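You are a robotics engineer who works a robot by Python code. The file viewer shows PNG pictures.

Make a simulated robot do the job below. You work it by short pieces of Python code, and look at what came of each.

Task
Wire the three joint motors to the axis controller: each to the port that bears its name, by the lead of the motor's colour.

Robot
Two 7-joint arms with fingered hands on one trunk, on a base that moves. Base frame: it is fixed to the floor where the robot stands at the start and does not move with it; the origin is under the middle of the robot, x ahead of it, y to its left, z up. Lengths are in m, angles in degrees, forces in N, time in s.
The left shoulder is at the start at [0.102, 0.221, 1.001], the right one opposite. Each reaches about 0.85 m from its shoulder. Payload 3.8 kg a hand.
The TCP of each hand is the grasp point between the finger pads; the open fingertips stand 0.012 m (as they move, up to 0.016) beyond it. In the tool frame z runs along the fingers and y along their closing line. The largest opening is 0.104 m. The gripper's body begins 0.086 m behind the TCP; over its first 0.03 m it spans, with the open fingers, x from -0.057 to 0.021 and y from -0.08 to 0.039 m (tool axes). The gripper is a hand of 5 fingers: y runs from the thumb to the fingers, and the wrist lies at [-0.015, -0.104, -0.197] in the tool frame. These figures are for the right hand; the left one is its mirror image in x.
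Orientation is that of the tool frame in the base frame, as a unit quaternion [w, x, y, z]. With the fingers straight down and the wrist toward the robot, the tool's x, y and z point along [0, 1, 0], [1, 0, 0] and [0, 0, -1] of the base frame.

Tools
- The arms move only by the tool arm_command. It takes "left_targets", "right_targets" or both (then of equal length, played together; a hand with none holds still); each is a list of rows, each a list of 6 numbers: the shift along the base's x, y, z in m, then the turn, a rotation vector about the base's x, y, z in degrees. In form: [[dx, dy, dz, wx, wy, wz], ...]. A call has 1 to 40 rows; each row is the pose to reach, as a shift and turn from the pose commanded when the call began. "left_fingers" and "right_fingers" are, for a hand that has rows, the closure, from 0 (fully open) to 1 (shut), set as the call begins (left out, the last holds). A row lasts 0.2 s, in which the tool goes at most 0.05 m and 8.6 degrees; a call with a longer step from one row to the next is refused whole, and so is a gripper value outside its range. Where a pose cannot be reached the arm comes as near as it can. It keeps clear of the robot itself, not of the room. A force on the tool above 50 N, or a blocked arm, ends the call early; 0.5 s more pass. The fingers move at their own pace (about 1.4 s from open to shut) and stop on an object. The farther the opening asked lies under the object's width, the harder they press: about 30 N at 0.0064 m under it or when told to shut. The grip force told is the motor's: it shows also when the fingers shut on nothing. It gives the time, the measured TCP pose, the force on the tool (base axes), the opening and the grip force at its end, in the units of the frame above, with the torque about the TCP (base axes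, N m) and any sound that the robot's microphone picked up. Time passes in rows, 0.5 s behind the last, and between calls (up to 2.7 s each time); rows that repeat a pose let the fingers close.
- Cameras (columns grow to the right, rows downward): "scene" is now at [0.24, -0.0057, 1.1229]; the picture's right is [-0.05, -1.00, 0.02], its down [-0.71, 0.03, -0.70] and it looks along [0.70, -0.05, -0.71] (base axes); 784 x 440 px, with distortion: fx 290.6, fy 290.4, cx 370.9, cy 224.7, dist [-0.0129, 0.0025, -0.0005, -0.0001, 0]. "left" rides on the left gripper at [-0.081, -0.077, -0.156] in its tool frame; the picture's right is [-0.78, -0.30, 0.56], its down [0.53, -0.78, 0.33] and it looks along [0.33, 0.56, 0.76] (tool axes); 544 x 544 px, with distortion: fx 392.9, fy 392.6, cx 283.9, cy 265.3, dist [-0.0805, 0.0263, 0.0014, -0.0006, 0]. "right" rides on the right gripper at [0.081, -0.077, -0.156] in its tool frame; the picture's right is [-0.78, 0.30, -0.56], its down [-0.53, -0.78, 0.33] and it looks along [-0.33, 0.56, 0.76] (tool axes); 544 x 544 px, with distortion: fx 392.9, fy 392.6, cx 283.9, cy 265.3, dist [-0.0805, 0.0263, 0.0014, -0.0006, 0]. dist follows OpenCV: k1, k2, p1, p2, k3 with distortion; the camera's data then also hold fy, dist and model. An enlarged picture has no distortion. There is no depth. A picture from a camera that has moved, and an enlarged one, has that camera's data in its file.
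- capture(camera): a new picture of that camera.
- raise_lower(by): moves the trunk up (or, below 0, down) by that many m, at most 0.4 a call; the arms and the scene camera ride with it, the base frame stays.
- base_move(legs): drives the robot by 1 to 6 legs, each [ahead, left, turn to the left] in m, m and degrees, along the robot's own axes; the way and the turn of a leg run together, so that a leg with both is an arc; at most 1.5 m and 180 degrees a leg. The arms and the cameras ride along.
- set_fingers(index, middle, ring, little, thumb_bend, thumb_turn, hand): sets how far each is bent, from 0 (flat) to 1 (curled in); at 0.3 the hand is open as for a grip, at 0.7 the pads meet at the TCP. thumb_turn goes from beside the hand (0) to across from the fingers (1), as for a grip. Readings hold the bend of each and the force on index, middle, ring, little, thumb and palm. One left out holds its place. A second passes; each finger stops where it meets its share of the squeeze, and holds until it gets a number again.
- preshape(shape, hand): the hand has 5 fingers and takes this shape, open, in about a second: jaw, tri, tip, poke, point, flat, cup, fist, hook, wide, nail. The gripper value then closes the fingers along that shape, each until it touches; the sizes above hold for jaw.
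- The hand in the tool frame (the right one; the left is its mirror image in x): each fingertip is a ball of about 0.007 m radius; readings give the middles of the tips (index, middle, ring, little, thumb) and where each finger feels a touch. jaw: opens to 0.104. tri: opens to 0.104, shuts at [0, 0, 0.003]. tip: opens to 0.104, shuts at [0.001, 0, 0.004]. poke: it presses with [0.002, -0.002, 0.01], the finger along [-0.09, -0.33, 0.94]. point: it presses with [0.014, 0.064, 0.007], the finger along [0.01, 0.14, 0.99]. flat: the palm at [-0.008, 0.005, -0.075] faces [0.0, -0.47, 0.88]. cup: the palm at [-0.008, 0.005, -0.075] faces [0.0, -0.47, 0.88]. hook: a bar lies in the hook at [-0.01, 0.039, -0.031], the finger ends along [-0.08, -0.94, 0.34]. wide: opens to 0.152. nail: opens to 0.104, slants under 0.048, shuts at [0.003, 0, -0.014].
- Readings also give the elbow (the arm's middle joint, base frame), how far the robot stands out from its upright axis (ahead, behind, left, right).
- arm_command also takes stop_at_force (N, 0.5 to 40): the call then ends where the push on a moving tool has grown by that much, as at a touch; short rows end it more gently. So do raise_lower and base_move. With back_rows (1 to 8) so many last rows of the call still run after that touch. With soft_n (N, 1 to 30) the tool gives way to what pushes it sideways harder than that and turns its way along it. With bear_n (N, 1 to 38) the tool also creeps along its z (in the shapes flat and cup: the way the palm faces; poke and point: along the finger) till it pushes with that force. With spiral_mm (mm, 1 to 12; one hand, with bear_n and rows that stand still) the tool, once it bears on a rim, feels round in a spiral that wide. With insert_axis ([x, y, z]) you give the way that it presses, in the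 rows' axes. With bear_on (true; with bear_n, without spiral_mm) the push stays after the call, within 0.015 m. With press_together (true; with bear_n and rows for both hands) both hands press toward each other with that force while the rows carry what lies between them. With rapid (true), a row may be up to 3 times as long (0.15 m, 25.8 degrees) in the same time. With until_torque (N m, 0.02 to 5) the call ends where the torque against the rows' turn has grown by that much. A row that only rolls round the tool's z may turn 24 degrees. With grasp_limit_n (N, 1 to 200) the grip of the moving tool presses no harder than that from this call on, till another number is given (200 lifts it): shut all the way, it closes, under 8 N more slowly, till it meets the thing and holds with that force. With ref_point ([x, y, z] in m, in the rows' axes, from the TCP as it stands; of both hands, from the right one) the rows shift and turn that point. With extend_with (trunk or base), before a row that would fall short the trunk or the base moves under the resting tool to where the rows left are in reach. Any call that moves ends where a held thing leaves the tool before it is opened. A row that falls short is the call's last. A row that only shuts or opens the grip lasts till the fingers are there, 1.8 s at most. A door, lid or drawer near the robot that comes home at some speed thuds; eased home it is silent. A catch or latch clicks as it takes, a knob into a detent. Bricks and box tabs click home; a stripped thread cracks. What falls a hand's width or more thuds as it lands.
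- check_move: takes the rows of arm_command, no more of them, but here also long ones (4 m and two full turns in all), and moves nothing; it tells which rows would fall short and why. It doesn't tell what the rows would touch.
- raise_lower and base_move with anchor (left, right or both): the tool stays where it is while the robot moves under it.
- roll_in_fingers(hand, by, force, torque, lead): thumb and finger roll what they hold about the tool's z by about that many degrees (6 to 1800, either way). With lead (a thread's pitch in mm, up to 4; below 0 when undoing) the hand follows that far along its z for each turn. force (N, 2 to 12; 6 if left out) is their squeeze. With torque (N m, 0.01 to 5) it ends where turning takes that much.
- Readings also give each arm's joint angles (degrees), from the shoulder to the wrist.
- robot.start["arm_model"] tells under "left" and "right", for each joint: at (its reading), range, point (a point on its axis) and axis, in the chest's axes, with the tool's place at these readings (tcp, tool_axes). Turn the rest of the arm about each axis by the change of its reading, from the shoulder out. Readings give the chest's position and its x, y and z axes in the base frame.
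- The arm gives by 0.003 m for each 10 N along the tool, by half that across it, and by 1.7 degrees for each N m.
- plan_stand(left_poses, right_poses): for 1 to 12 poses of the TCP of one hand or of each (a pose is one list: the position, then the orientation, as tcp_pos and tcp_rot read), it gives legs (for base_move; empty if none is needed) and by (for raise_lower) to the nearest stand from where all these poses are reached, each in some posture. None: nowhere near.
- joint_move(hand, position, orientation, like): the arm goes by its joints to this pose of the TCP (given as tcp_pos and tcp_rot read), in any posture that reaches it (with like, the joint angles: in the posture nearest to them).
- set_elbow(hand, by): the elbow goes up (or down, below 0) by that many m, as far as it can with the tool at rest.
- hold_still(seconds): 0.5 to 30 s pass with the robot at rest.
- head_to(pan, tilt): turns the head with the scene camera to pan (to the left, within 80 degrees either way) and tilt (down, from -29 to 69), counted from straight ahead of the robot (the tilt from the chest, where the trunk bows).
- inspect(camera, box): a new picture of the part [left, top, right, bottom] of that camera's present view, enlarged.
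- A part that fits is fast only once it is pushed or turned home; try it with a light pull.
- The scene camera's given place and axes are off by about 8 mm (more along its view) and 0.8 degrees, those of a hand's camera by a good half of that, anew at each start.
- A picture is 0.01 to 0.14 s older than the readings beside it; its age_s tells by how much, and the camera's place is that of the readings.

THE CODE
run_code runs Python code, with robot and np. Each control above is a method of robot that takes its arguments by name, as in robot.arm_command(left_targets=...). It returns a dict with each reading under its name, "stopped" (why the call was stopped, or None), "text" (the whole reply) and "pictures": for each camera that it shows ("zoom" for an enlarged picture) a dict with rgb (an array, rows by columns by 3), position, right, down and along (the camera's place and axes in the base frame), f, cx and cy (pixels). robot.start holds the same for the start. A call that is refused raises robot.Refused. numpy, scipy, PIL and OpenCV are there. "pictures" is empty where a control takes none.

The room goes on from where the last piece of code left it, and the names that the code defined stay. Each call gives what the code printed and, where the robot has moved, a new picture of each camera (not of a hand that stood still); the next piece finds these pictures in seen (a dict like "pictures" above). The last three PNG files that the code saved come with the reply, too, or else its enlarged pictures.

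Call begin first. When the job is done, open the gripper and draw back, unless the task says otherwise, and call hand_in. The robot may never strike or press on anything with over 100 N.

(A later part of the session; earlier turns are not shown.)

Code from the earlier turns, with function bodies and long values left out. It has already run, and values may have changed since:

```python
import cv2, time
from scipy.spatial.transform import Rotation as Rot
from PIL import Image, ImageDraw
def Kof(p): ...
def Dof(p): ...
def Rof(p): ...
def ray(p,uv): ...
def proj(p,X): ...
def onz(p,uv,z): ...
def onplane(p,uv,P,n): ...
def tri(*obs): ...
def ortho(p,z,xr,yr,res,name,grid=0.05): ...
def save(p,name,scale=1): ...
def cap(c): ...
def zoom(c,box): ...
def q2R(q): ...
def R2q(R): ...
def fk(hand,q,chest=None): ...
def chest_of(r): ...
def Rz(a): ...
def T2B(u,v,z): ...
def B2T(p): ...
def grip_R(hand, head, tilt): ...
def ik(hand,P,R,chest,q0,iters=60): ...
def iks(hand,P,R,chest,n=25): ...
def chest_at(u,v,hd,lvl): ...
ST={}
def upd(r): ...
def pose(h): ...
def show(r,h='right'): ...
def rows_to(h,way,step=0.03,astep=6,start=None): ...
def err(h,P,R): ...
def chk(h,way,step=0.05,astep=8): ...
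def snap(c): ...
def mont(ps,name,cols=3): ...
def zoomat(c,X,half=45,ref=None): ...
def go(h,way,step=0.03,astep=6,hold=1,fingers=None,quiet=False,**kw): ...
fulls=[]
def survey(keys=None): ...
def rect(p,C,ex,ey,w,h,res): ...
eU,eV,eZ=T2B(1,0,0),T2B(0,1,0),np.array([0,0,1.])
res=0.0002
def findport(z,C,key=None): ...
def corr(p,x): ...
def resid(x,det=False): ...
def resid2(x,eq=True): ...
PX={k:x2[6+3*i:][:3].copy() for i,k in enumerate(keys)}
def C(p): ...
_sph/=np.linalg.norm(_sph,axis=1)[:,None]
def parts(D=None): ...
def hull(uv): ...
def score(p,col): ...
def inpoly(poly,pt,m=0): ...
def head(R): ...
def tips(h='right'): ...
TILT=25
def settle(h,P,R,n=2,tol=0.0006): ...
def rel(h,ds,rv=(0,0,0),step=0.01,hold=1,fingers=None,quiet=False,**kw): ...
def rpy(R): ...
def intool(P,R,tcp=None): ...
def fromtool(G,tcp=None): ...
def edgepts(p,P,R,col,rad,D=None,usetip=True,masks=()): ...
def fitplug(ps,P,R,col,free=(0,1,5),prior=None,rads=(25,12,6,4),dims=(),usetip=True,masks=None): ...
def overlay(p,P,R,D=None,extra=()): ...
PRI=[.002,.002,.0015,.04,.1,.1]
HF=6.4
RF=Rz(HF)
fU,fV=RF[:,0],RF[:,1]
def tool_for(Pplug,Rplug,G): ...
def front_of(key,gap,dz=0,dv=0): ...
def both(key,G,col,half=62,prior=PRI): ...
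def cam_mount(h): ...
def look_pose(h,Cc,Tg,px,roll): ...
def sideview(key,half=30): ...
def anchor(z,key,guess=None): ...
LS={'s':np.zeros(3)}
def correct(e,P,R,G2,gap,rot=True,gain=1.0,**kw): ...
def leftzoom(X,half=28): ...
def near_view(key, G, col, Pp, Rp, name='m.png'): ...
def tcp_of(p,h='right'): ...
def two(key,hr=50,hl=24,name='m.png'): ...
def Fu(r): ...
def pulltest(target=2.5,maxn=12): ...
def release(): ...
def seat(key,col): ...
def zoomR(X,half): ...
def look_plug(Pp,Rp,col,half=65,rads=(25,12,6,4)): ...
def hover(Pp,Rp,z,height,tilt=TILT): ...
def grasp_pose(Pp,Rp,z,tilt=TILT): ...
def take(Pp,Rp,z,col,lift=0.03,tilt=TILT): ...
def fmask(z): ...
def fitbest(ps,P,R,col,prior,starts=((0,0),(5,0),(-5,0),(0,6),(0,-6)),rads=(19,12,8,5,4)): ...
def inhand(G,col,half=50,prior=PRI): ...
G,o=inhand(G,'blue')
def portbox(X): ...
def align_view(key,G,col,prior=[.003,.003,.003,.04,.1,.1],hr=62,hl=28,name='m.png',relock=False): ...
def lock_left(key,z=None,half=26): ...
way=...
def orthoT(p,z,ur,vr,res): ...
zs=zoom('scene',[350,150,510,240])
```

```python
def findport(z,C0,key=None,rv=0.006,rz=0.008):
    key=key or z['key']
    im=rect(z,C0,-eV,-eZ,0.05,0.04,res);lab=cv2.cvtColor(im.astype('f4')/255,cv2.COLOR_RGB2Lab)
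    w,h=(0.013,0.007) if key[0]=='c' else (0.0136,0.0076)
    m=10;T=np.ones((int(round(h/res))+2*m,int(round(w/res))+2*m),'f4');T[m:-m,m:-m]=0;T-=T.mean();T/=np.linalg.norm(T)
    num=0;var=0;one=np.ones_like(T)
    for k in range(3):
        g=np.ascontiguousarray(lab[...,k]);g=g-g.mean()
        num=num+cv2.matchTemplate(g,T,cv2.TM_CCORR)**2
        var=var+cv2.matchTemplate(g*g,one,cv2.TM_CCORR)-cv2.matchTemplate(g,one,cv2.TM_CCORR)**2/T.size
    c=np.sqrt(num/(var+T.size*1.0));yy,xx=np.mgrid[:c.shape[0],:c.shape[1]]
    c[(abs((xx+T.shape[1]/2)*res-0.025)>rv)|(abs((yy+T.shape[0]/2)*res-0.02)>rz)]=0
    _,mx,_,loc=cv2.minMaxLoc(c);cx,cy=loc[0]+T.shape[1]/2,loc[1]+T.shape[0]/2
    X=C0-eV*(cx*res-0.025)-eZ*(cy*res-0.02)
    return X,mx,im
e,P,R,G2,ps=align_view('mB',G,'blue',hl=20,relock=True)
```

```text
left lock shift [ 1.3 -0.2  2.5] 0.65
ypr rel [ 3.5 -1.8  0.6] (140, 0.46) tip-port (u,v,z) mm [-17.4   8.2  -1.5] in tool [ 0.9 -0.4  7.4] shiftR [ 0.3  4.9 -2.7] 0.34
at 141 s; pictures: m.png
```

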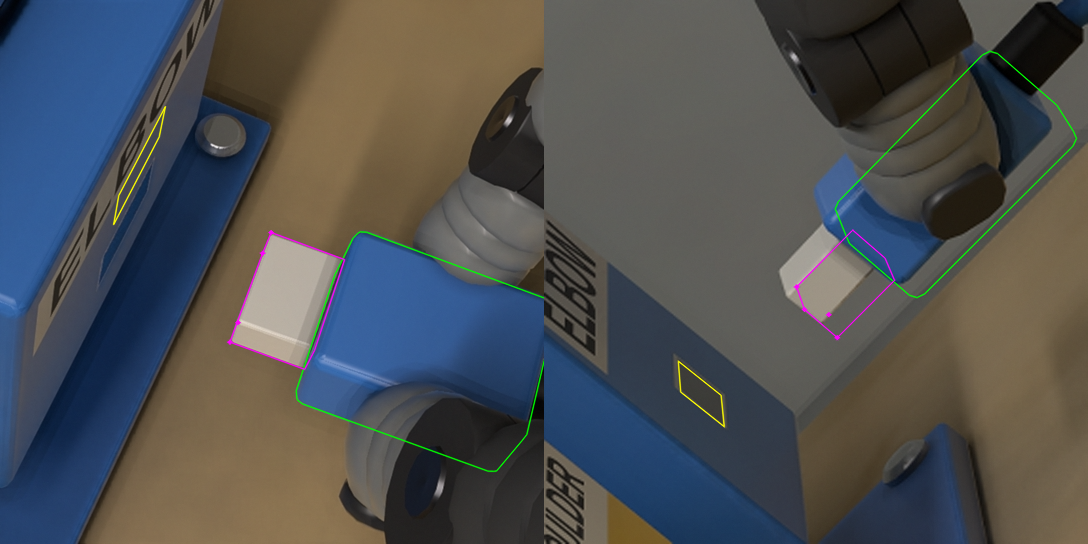

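```python
def findport(z,C0,key=None,rv=0.004):
    key=key or z['key'];d=C0-z['position'];du=abs(d@fU)
    best=None
    for off in (0,-0.002,0.002,-0.004,0.004):
        if off and du>0.25*np.linalg.norm(d):break
        C1=onplane(z,proj(z,C0+fU*off),C0,fU)
        im=rect(z,C1,-eV,-eZ,0.05,0.04,res);lab=cv2.cvtColor(im.astype('f4')/255,cv2.COLOR_RGB2Lab)
        w,h=(0.013,0.007) if key[0]=='c' else (0.0136,0.0076)
        m=10;T=np.ones((int(round(h/res))+2*m,int(round(w/res))+2*m),'f4');T[m:-m,m:-m]=0;T-=T.mean();T/=np.linalg.norm(T)
        num=0;var=0;one=np.ones_like(T)
        for k in range(3):
            g=np.ascontiguousarray(lab[...,k]);g=g-g.mean()
            num=num+cv2.matchTemplate(g,T,cv2.TM_CCORR)**2
            var=var+cv2.matchTemplate(g*g,one,cv2.TM_CCORR)-cv2.matchTemplate(g,one,cv2.TM_CCORR)**2/T.size
        c=np.sqrt(num/(var+T.size*1.0));yy,xx=np.mgrid[:c.shape[0],:c.shape[1]]
        c[(abs((xx+T.shape[1]/2)*res-0.025)>0.012)|(abs((yy+T.shape[0]/2)*res-0.02)>0.012)]=0
        _,mx,_,loc=cv2.minMaxLoc(c);cx,cy=loc[0]+T.shape[1]/2,loc[1]+T.shape[0]/2
        X=C1-eV*(cx*res-0.025)-eZ*(cy*res-0.02)
        if best is None or mx>best[1]:best=(X,mx,im)
    return best
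e,P,R,G2,ps=align_view('mB',G,'blue',hl=20,relock=True)
```

```text
left lock shift [ 1.4 -0.1  2.4] 0.67
ypr rel [ 2.8 -0.7 -1.6] (213, 0.45) tip-port (u,v,z) mm [-16.1   1.1  -0.4] in tool [0.3 0.4 9.3] shiftR [ 1.5 -1.   0.7] 0.83
at 141 s; pictures: m.png
```

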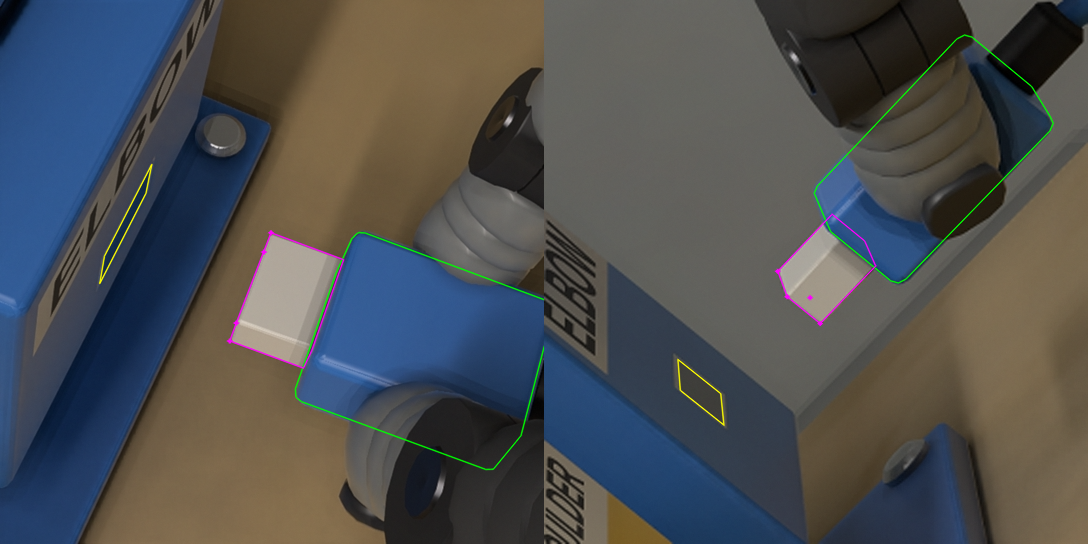

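```python
G=G2
correct(e,P,R,G2,0.012)
e,P,R,G2,ps=align_view('mB',G,'blue',hl=20,hr=56)
```

```text
move [ 4.2 -0.1  0.8] [ 1.6  0.8 -2.8]
t 141.4 stop None | right pos [0.8588, -0.6274, 0.8258] F [0.6, 0.4, -0.7] T [-0.02, 0.02, -0.04] w 0.0098 gf 19.8 ff [20.1, 0.0, 0.0, 0.0, 20.3, 0.0] q [34, 17, 10, 76, -23, -78, 83] ["right joints allow a turn about the tool's z of: [70.0, -90.0]"]
   T-pos [ 0.7785 -0.7247  0.8258] F(T) [-0.1  0.1 -0.9]
ypr rel [0.3 0.2 0.1] (226, 0.41) tip-port (u,v,z) mm [-11.3   0.7  -0.2] in tool [0.2 0.4 9.3] shiftR [ 1.5 -1.5  0.8] 0.68
at 142 s; pictures: scene, right, m.png
```

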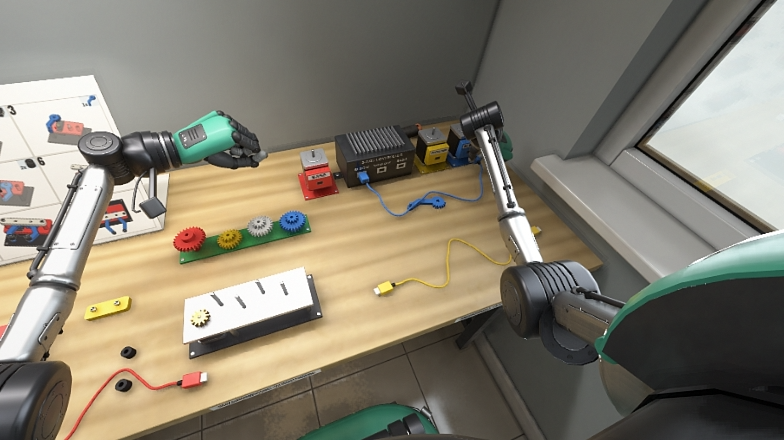

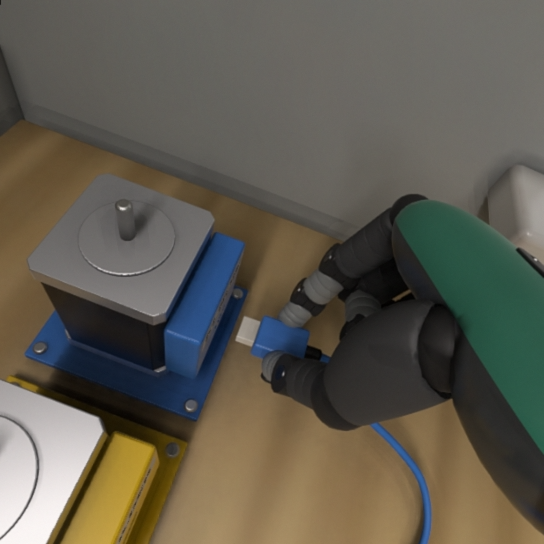

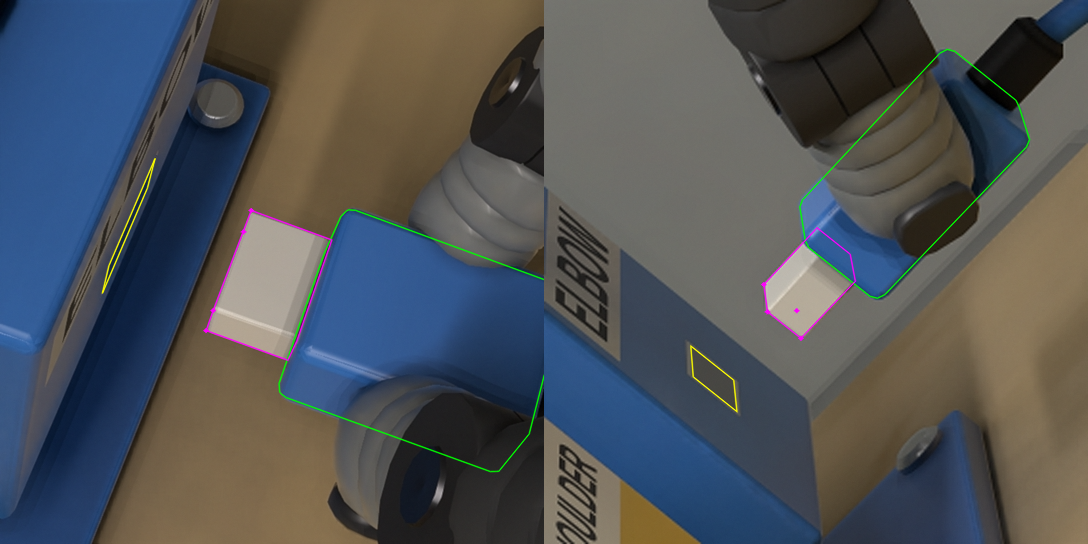

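```python
G=G2
def advance(key,e,gv=0.6):
    gap=-e[0];d1=RF@np.array([gap-0.003,-e[1]*gv,-e[2]])
    rel('right',d1,step=0.003,hold=2,quiet=True)
    z0=leftzoom(PX[key]-fU*0.004,14)
    r=rel('right',fU*0.012,step=0.001,stop_at_force=4.5,hold=2)
    z1=leftzoom(PX[key]-fU*0.004,14);zr=zoomR(PX[key]-fU*0.01,45)
    mont([z0,z1,zr],'m.png')
advance('mB',e)
```

```text
t 145.9 stop stopped in row 10 (right hand): the force on the tool changed by as much as was asked; the commanded pose now lies on the row's line, as far along as the tool got | right pos [0.8749, -0.6274, 0.8247] F [-2.1, -1.3, 0.4] T [-0.02, 0.03, -0.03] w 0.0097 gf 20.5 ff [20.9, 0.1, 0.0, 0.0, 19.9, 0.0] q [38, 17, 9, 70, -24, -76, 84] ["right joints allow a turn about the tool's z of: [50.0, -90.0]", "stopped in row 10 (right hand): the force on the tool changed by as much as was asked; the commanded pose now lies on the row's line, as far along as the tool got"]
   T-pos [ 0.7945 -0.7266  0.8247] F(T) [-2.2 -1.   0.4]
at 146 s; pictures: scene, right, m.png
```

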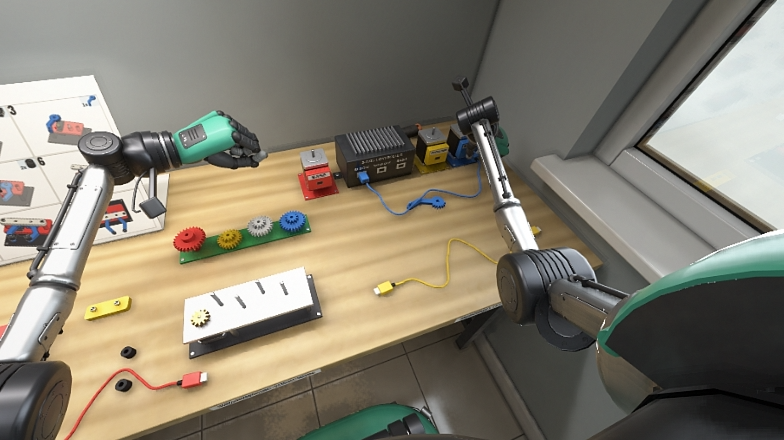

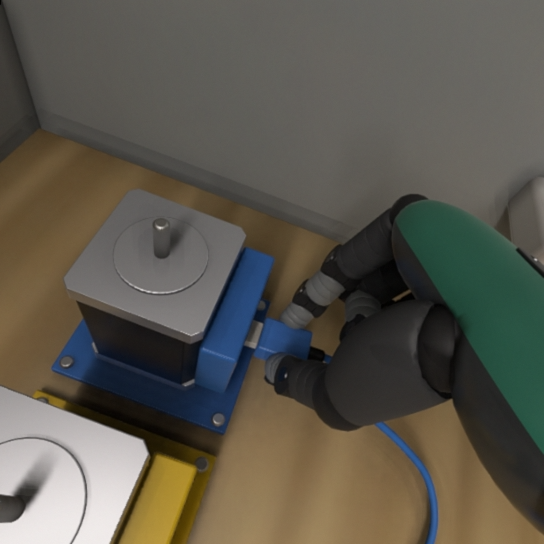

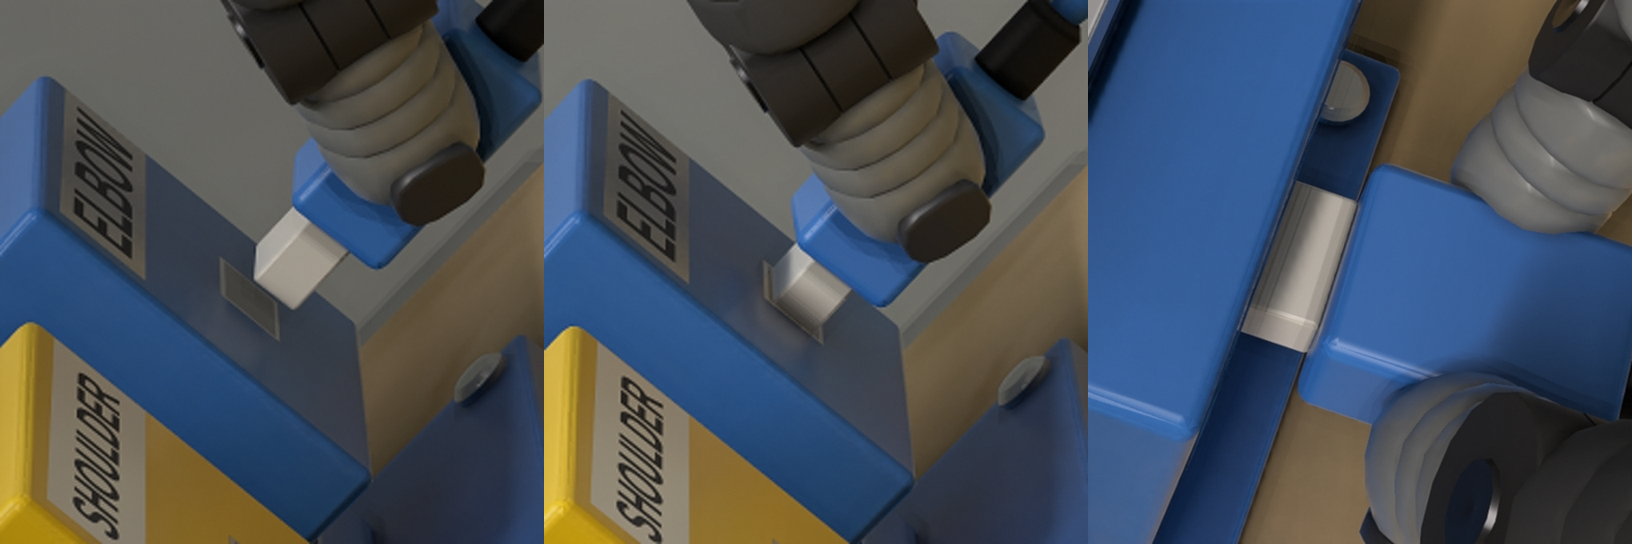

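```python
def heard(r): return [l for l in r['text'].split('\n') if 'heard' in l]
def home(key,d=0.014,f=17):
    r=rel('right',fU*d,step=0.001,stop_at_force=f,hold=2,grasp_limit_n=30);print(heard(r))
    z1=leftzoom(PX[key]-fU*0.004,14);zr=zoomR(PX[key]-fU*0.01,45);mont([z1,zr],'m.png');return r
r=home('mB')
```

```text
t 149.9 stop stopped in row 16 (right hand): the force on the tool changed by as much as was asked; the commanded pose now lies on the row's line, as far along as the tool got | right pos [0.8804, -0.6268, 0.8266] F [-5.6, -2.2, 1.2] T [0.01, 0.03, -0.04] w 0.0092 gf 30.3 ff [29.1, 0.0, 0.0, 0.1, 29.5, 0.1] q [40, 17, 9, 67, -25, -76, 84] ["right joints allow a turn about the tool's z of: [50.0, -90.0]", "stopped in row 16 (right hand): the force on the tool changed by as much as was asked; the commanded pose now lies on the row's line, as far along as the tool got"]
   T-pos [ 0.8    -0.7266  0.8266] F(T) [-19.4   0.3   3.8]
[]
at 150 s; pictures: scene, right, m.png
```

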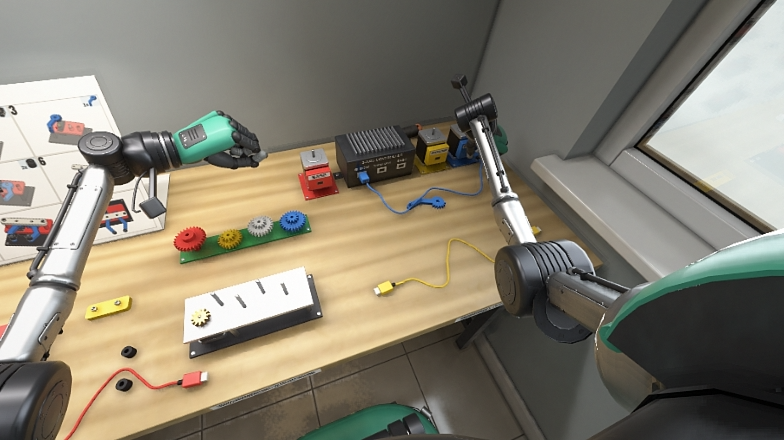

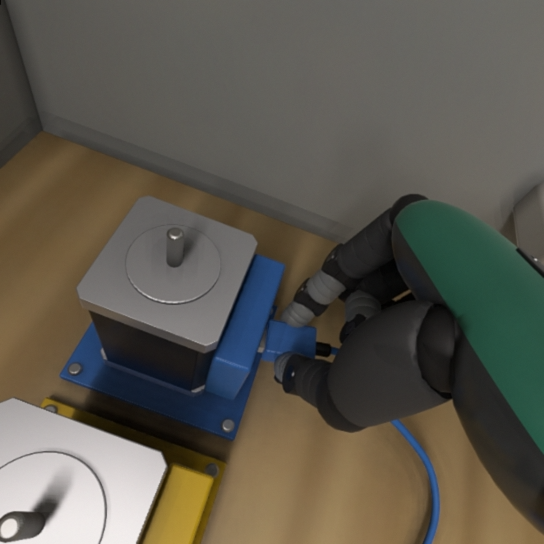

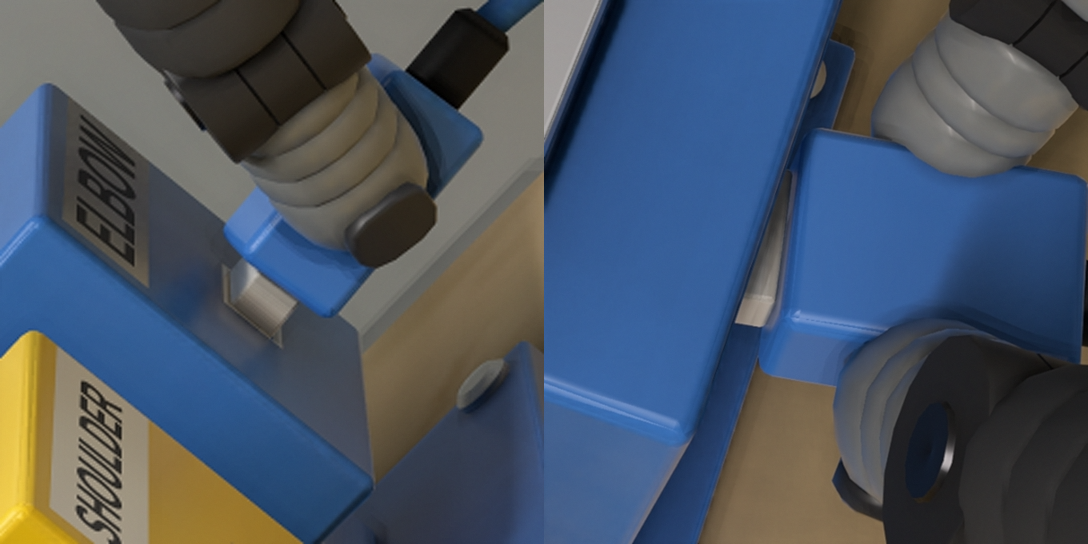

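```python
def plug_state(key,col,gap,yaw=0,name='m.png',useleft=True):
    zr=zoomR(PX[key]-fU*0.014,48);Pt,Rt=zr['tcp']
    f=np.array(ST['right_fingertips']);mid=(f[0]+f[4])/2
    P0=Pt+Rt@(G[0]+mid-np.array([0.001,-0.0015,0.0035]));R0=Rz(HF+yaw)
    P,R,info=fitbest([zr],P0,R0,col,[.003,.003,.001,.05,.08,.1],starts=((0,0),(6,0),(-6,0)),rads=(25,14,8,5,4))
    print('ypr rel',rpy(RF.T@R),info,'front-port',(RF.T@(P+R[:,0]*0.0125-PX[key])*1000).round(1),'tips',f[0],f[4])
    zl=leftzoom(PX[key]-fU*0.004,14);mont([zl,overlay(zr,P,R)],name);return P,R
r=rel('right',-fU*0.002,hold=3)
P,R=plug_state('mB','blue',-0.005,10)
```

```text
t 150.7 stop None | right pos [0.8801, -0.6284, 0.8281] F [-2.8, -0.2, 1.8] T [0.03, -0.01, -0.02] w 0.0092 gf 29.9 ff [29.4, 0.0, 0.0, 0.0, 29.8, 0.1] q [39, 17, 9, 68, -24, -76, 84] ["right joints allow a turn about the tool's z of: [50.0, -90.0]"]
   T-pos [ 0.7995 -0.7282  0.8281] F(T) [-3.5 -0.3  1. ]
ypr rel [10.8 -2.7  1.3] (57, 0.43) front-port [-6.   1.   0.4] tips [-0.0009  0.0125  0.0048] [-0.0038 -0.0124  0.001 ]
at 151 s; pictures: scene, m.png
```

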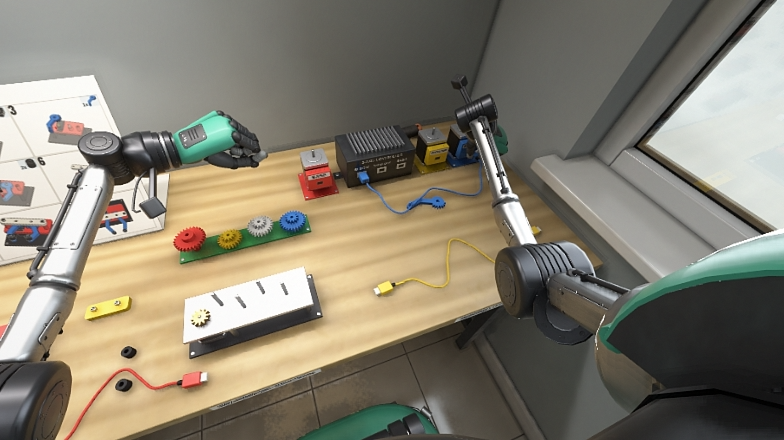

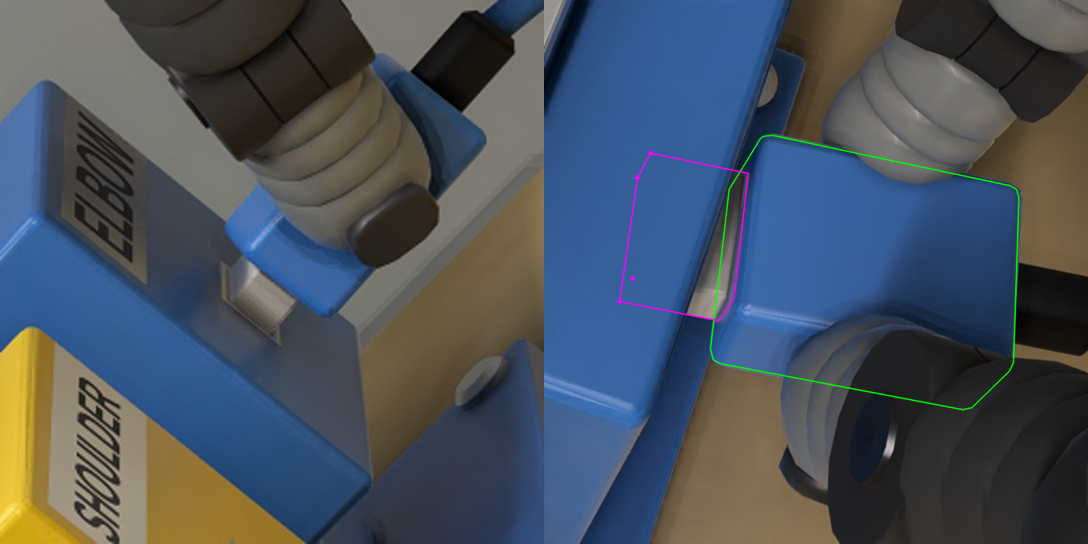

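```python
def swing(yaw,pitch=0,back=0.0,L=0.020):
    rv=Rot.from_rotvec(np.radians(yaw)*eZ)*Rot.from_rotvec(np.radians(pitch)*fV)
    piv=fU*L-[0,0,0.007];d=piv-rv.apply(piv)-fU*back
    return rel('right',d,rv=np.degrees(rv.as_rotvec()),step=0.001,hold=3)
swing(-8,0,0.001)
P,R=plug_state('mB','blue',-0.005,2)
```

```text
t 152.0 stop None | right pos [0.8802, -0.6262, 0.8267] F [-1.8, -1.4, 1.3] T [0.05, 0.01, -0.01] w 0.0092 gf 30.5 ff [30.2, 0.0, 0.0, 0.0, 28.9, 0.1] q [43, 15, 8, 63, -30, -80, 92] ["right joints allow a turn about the tool's z of: [40.0, -100.0]"]
   T-pos [ 0.7999 -0.726   0.8267] F(T) [-2.  -1.1  1.1]
ypr rel [ 2.6  4.8 -0.2] (41, 0.32) front-port [-6.3  0.6 -1.9] tips [0.0019 0.0128 0.0042] [-0.0038 -0.0124  0.001 ]
at 152 s; pictures: scene, right, m.png
```

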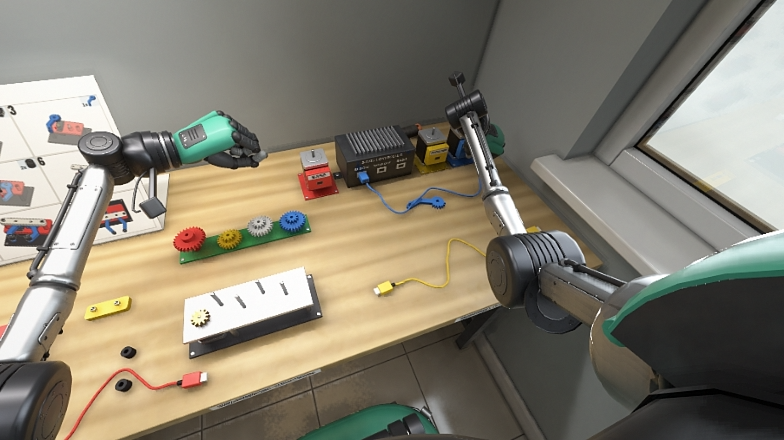

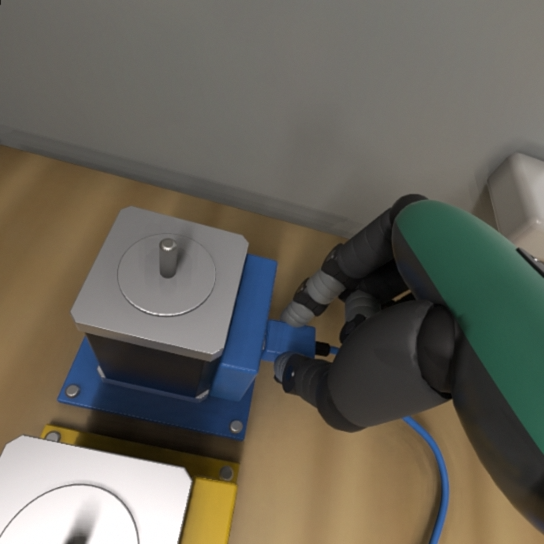

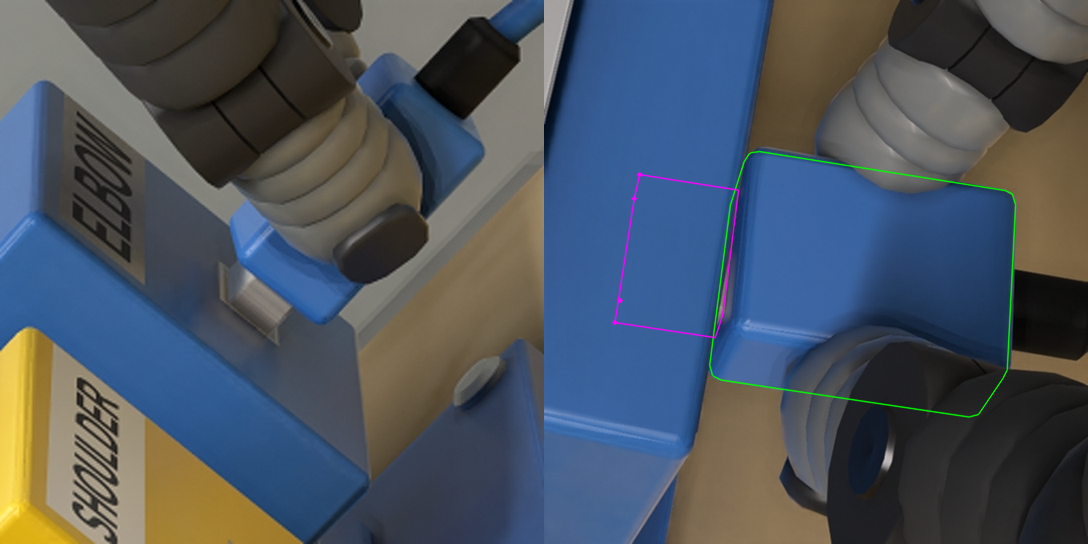

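```python
def left_state(key,col,depth,yaw=0,name='m.png'):
    zl=leftzoom(PX[key]-fU*0.014,20)
    P0=front_of(key,-depth);R0=Rz(HF+yaw);Rt=pose('right')[1];f=np.array(ST['right_fingertips']);mid=(f[0]+f[4])/2
    zl['tcp']=(P0-Rt@(G[0]+mid-np.array([0.001,-0.0015,0.0035])),Rt)
    best=None
    for pt in (0,5,-5):
        R1=R0@Rot.from_euler('y',pt,degrees=True).as_matrix();P1=P0+(R0-R1)[:,0]*0.018
        P,R,_,info=fitplug([zl],P1,R1,col,free=range(6),prior=[.002,.0003,.002,.03,.1,.01],masks=[fmask(zl)],rads=(19,12,6,4),usetip=False)
        if best is None or info[0]/(.5+info[1])>best[2][0]/(.5+best[2][1]):best=(P,R,info)
    P,R,info=best
    print('left: ypr',rpy(RF.T@R),info,'front-port',(RF.T@(P+R[:,0]*0.0125-PX[key])*1000).round(1));mont([overlay(zl,P,R,extra=[portbox(PX[key])])],name);return P,R
left_state('mB','blue',0.0045,2.6);
```

```text
left: ypr [ 2.6  5.8 -0.3] (28, 0.5) front-port [-3.5  0.6 -0.5]
at 152 s; pictures: m.png
```

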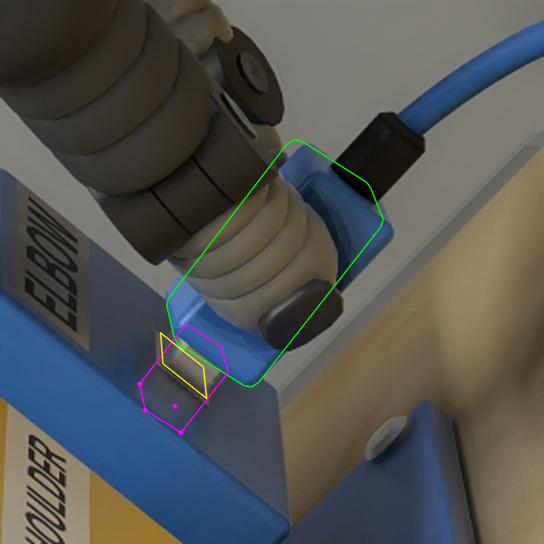

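```python
swing(-3,-3,0)
r=home('mB',0.011,15)
print(ST['right_fingertips'])
```

```text
t 153.1 stop None | right pos [0.8803, -0.6249, 0.8262] F [-3.2, -1.7, 0.8] T [-0.01, 0.03, -0.05] w 0.0092 gf 29.9 ff [30.1, 0.1, 0.1, 0.1, 29.1, 0.0] q [42, 14, 9, 64, -32, -79, 96] ["right joints allow a turn about the tool's z of: [50.0, -100.0]"]
   T-pos [ 0.8001 -0.7247  0.8262] F(T) [-2.8 -0.9  1.4]
t 156.0 stop None | right pos [0.8844, -0.6247, 0.8277] F [-15.5, -1.7, 3.0] T [0.0, 0.02, -0.03] w 0.0092 gf 30.8 ff [28.7, 0.0, 0.0, 0.0, 29.5, 0.1] q [44, 14, 8, 61, -32, -78, 97] ["right joints allow a turn about the tool's z of: [40.0, -100.0]", 'heard: snap']
   T-pos [ 0.8042 -0.725   0.8277] F(T) [-13.7   0.2   3.8]
['heard: snap']
[[0.0, 0.0133, 0.0039], [-0.0082, -0.002, -0.0593], [-0.0251, -0.0032, -0.0652], [-0.0368, -0.0049, -0.0703], [-0.006, -0.0111, 0.0011]]
at 156 s; pictures: scene, right, m.png
```

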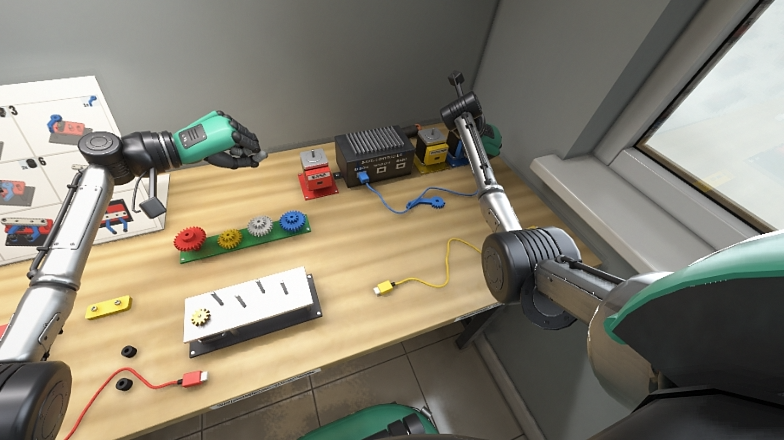

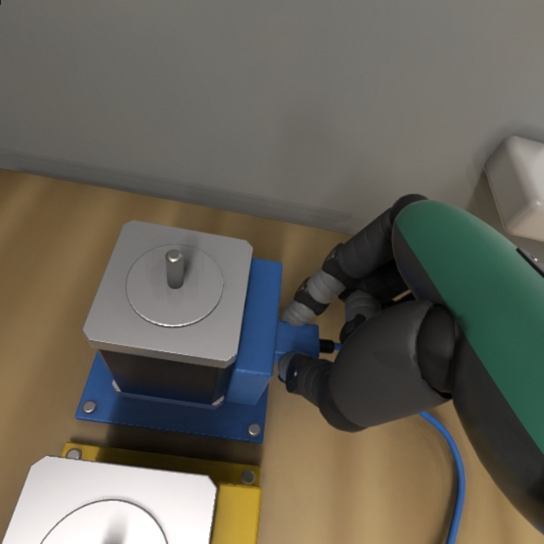

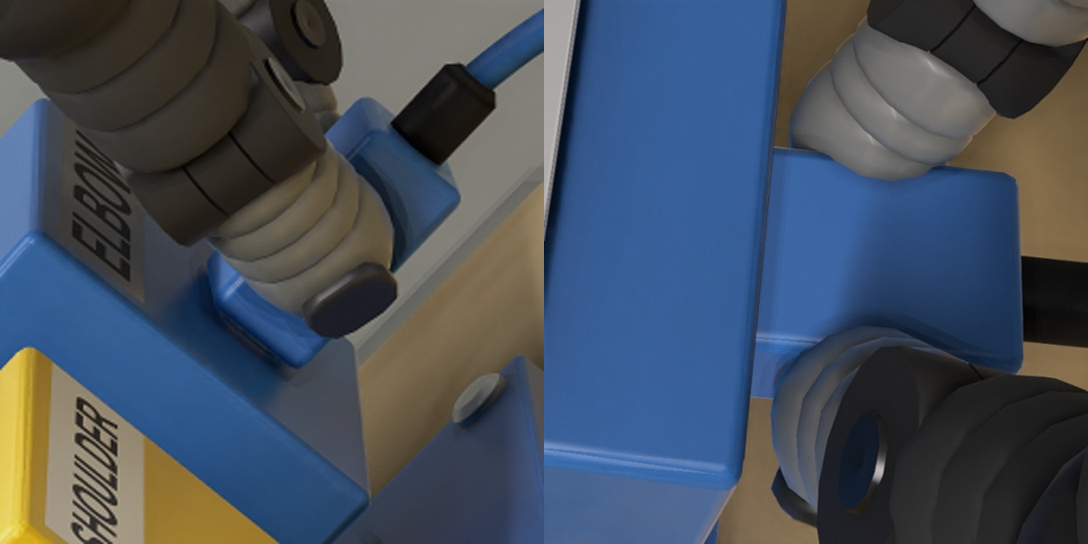

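```python
pulltest(2.0)
release()
z1=leftzoom(PX['mB']-fU*0.01,14);zr=zoomR(PX['mB']-fU*0.01,45);mont([z1,zr],'m.png')
```

```text
back 3.0 mm F [-10.9   0.2   2.4] []
back 5.4 mm F [-6.8 -0.8  3. ] []
back 7.1 mm F [-3.3 -0.8  2.4] []
back 8.2 mm F [-1.5  0.6  2.7] []
back 9.0 mm F [ 0.3 -0.2  2.4] []
back 9.6 mm F [ 0.6 -0.1  2.7] []
back 10.2 mm F [2.4 0.2 2.6] []
[-3.9  1.7  1.8]
[-1.1  0.5  2.7]
[-0.2 -0.1  0.9] 0.0313
t 169.8 stop None | right pos [0.859, -0.626, 0.8754] F [0.6, 0.7, -0.6] T [-0.01, -0.02, -0.01] w 0.0313 gf 0.0 ff [0.1, 0.0, 0.0, 0.0, 0.1, 0.1] q [39, 15, 10, 77, -30, -87, 90] ["right joints allow a turn about the tool's z of: [70.0, -110.0]"]
   T-pos [ 0.7788 -0.7233  0.8754] F(T) [ 0.7  0.6 -0.6]
at 170 s; pictures: scene, right, m.png
```

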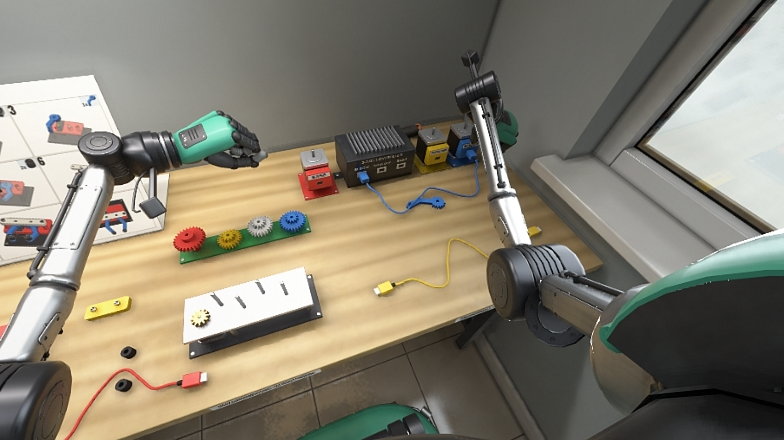

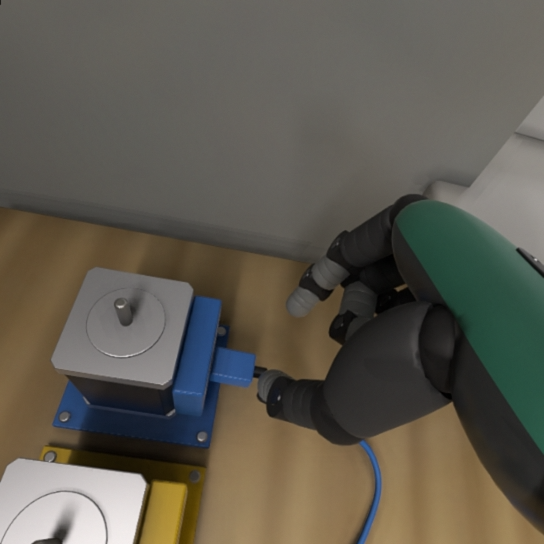

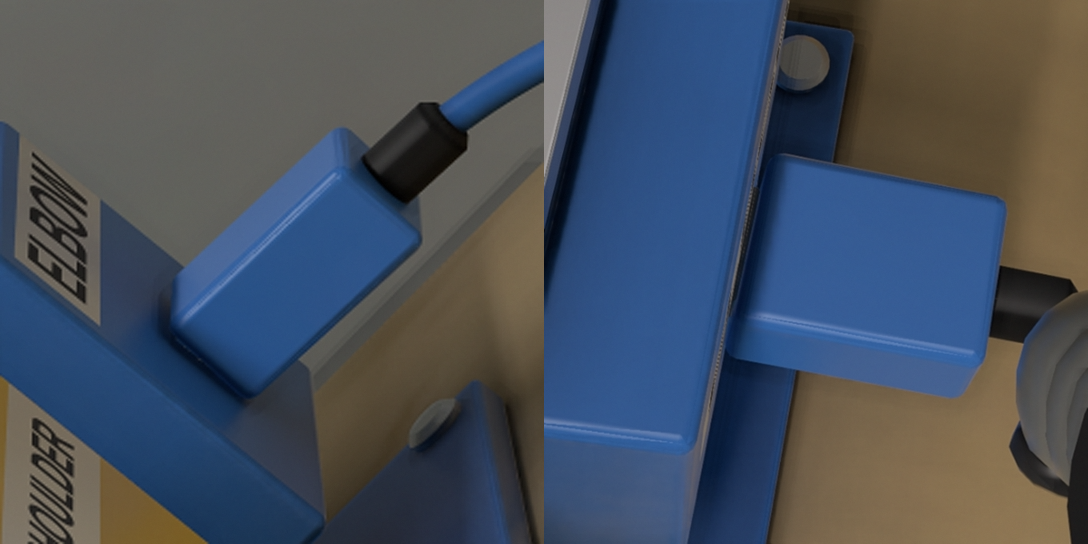

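```python
go('right',[(T2B(0.72,-0.66,0.89),grip_R('right',25,25)),(T2B(0.645,-0.60,0.88),grip_R('right',50,25))],step=0.025,hold=3)
zr=zoomR(T2B(0.71,-0.55,0.785),130)
ur,vr=(0.62,0.80),(-0.68,-0.44)
mont([orthoT(C(fulls[2]),0.787,ur,vr,0.0004),orthoT(zr,0.787,ur,vr,0.0004),zr],'m.png',3)
```

```text
t 172.7 stop None | right pos [0.7096, -0.5196, 0.8801] F [0.0, 0.3, 0.2] T [-0.01, 0.0, -0.01] w 0.0313 gf 0.1 ff [0.0, 0.0, 0.1, 0.1, 0.0, 0.0] q [-2, 17, 23, 126, 17, -80, 45] ["right joints allow a turn about the tool's z of: [200.0, -230.0]"]
   T-pos [ 0.6431 -0.6     0.8801] err(T) [ 0.0019 -0.     -0.0001] [-0.19  0.04 -0.11] elbow [ 0.21 -0.54  0.9 ]
at 173 s; pictures: scene, right, m.png
```

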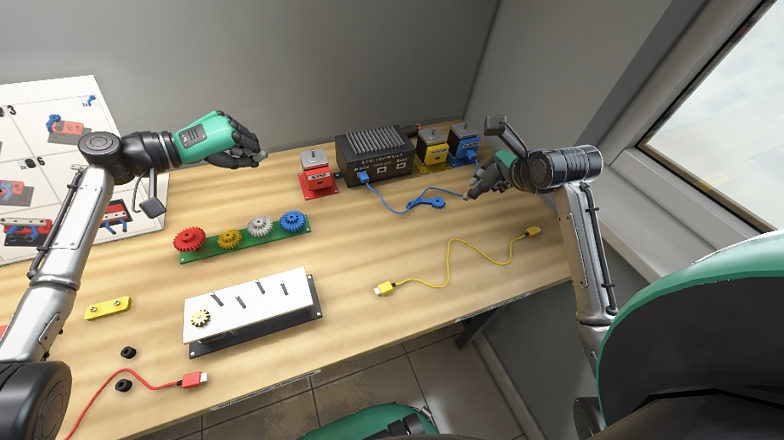

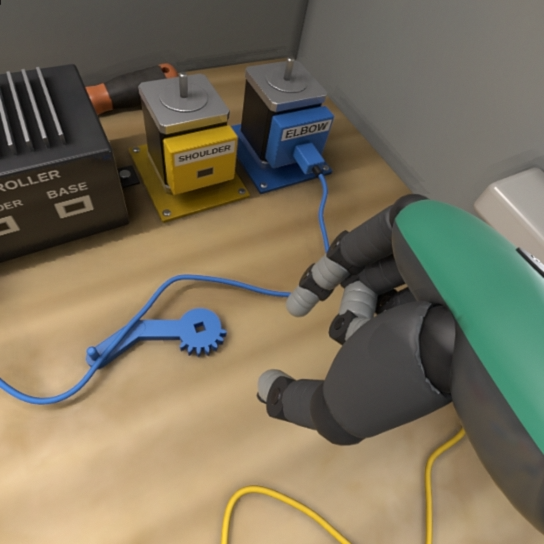

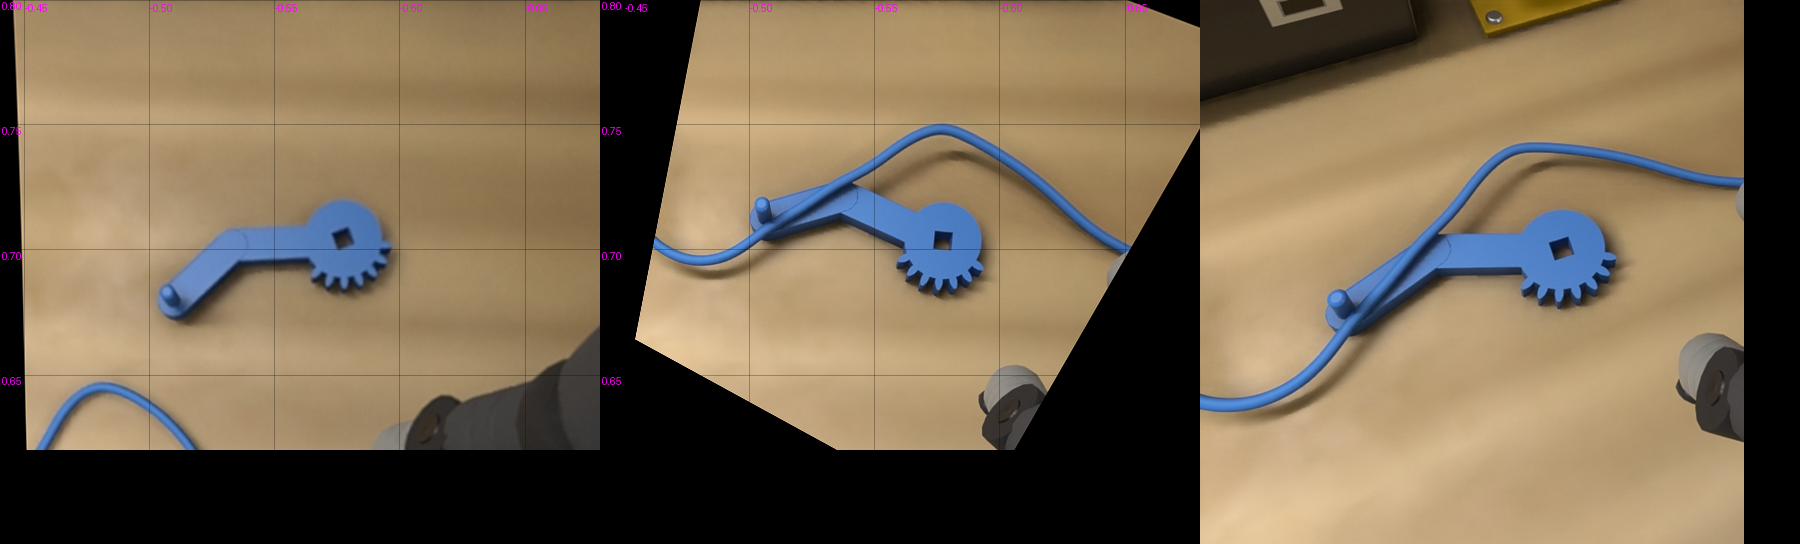

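```python
zA=zr
go('right',[(T2B(0.72,-0.55,0.875),grip_R('right',-10,25))],step=0.025,hold=3)
zB=zoomR(T2B(0.72,-0.55,0.785),130)
mont([orthoT(zA,0.787,ur,vr,0.0004),orthoT(zB,0.787,ur,vr,0.0004),zB],'m.png',3)
print(B2T(zA['position']),B2T(zB['position']))
```

```text
t 175.6 stop None | right pos [0.7779, -0.4627, 0.8748] F [0.0, 0.1, 0.3] T [-0.02, 0.01, 0.01] w 0.0313 gf 0.0 ff [0.0, 0.0, 0.0, 0.0, 0.0, 0.0] q [27, 6, -7, 100, -37, -108, 105] ["right joints allow a turn about the tool's z of: [120.0, -140.0]"]
   T-pos [ 0.7176 -0.5516  0.8748] err(T) [0.0024 0.0016 0.0002] [0.15 0.27 0.02] elbow [ 0.36 -0.47  0.91]
[ 0.5968 -0.5338  1.0555] [ 0.7503 -0.4767  1.0516]
at 176 s; pictures: scene, right, m.png
```

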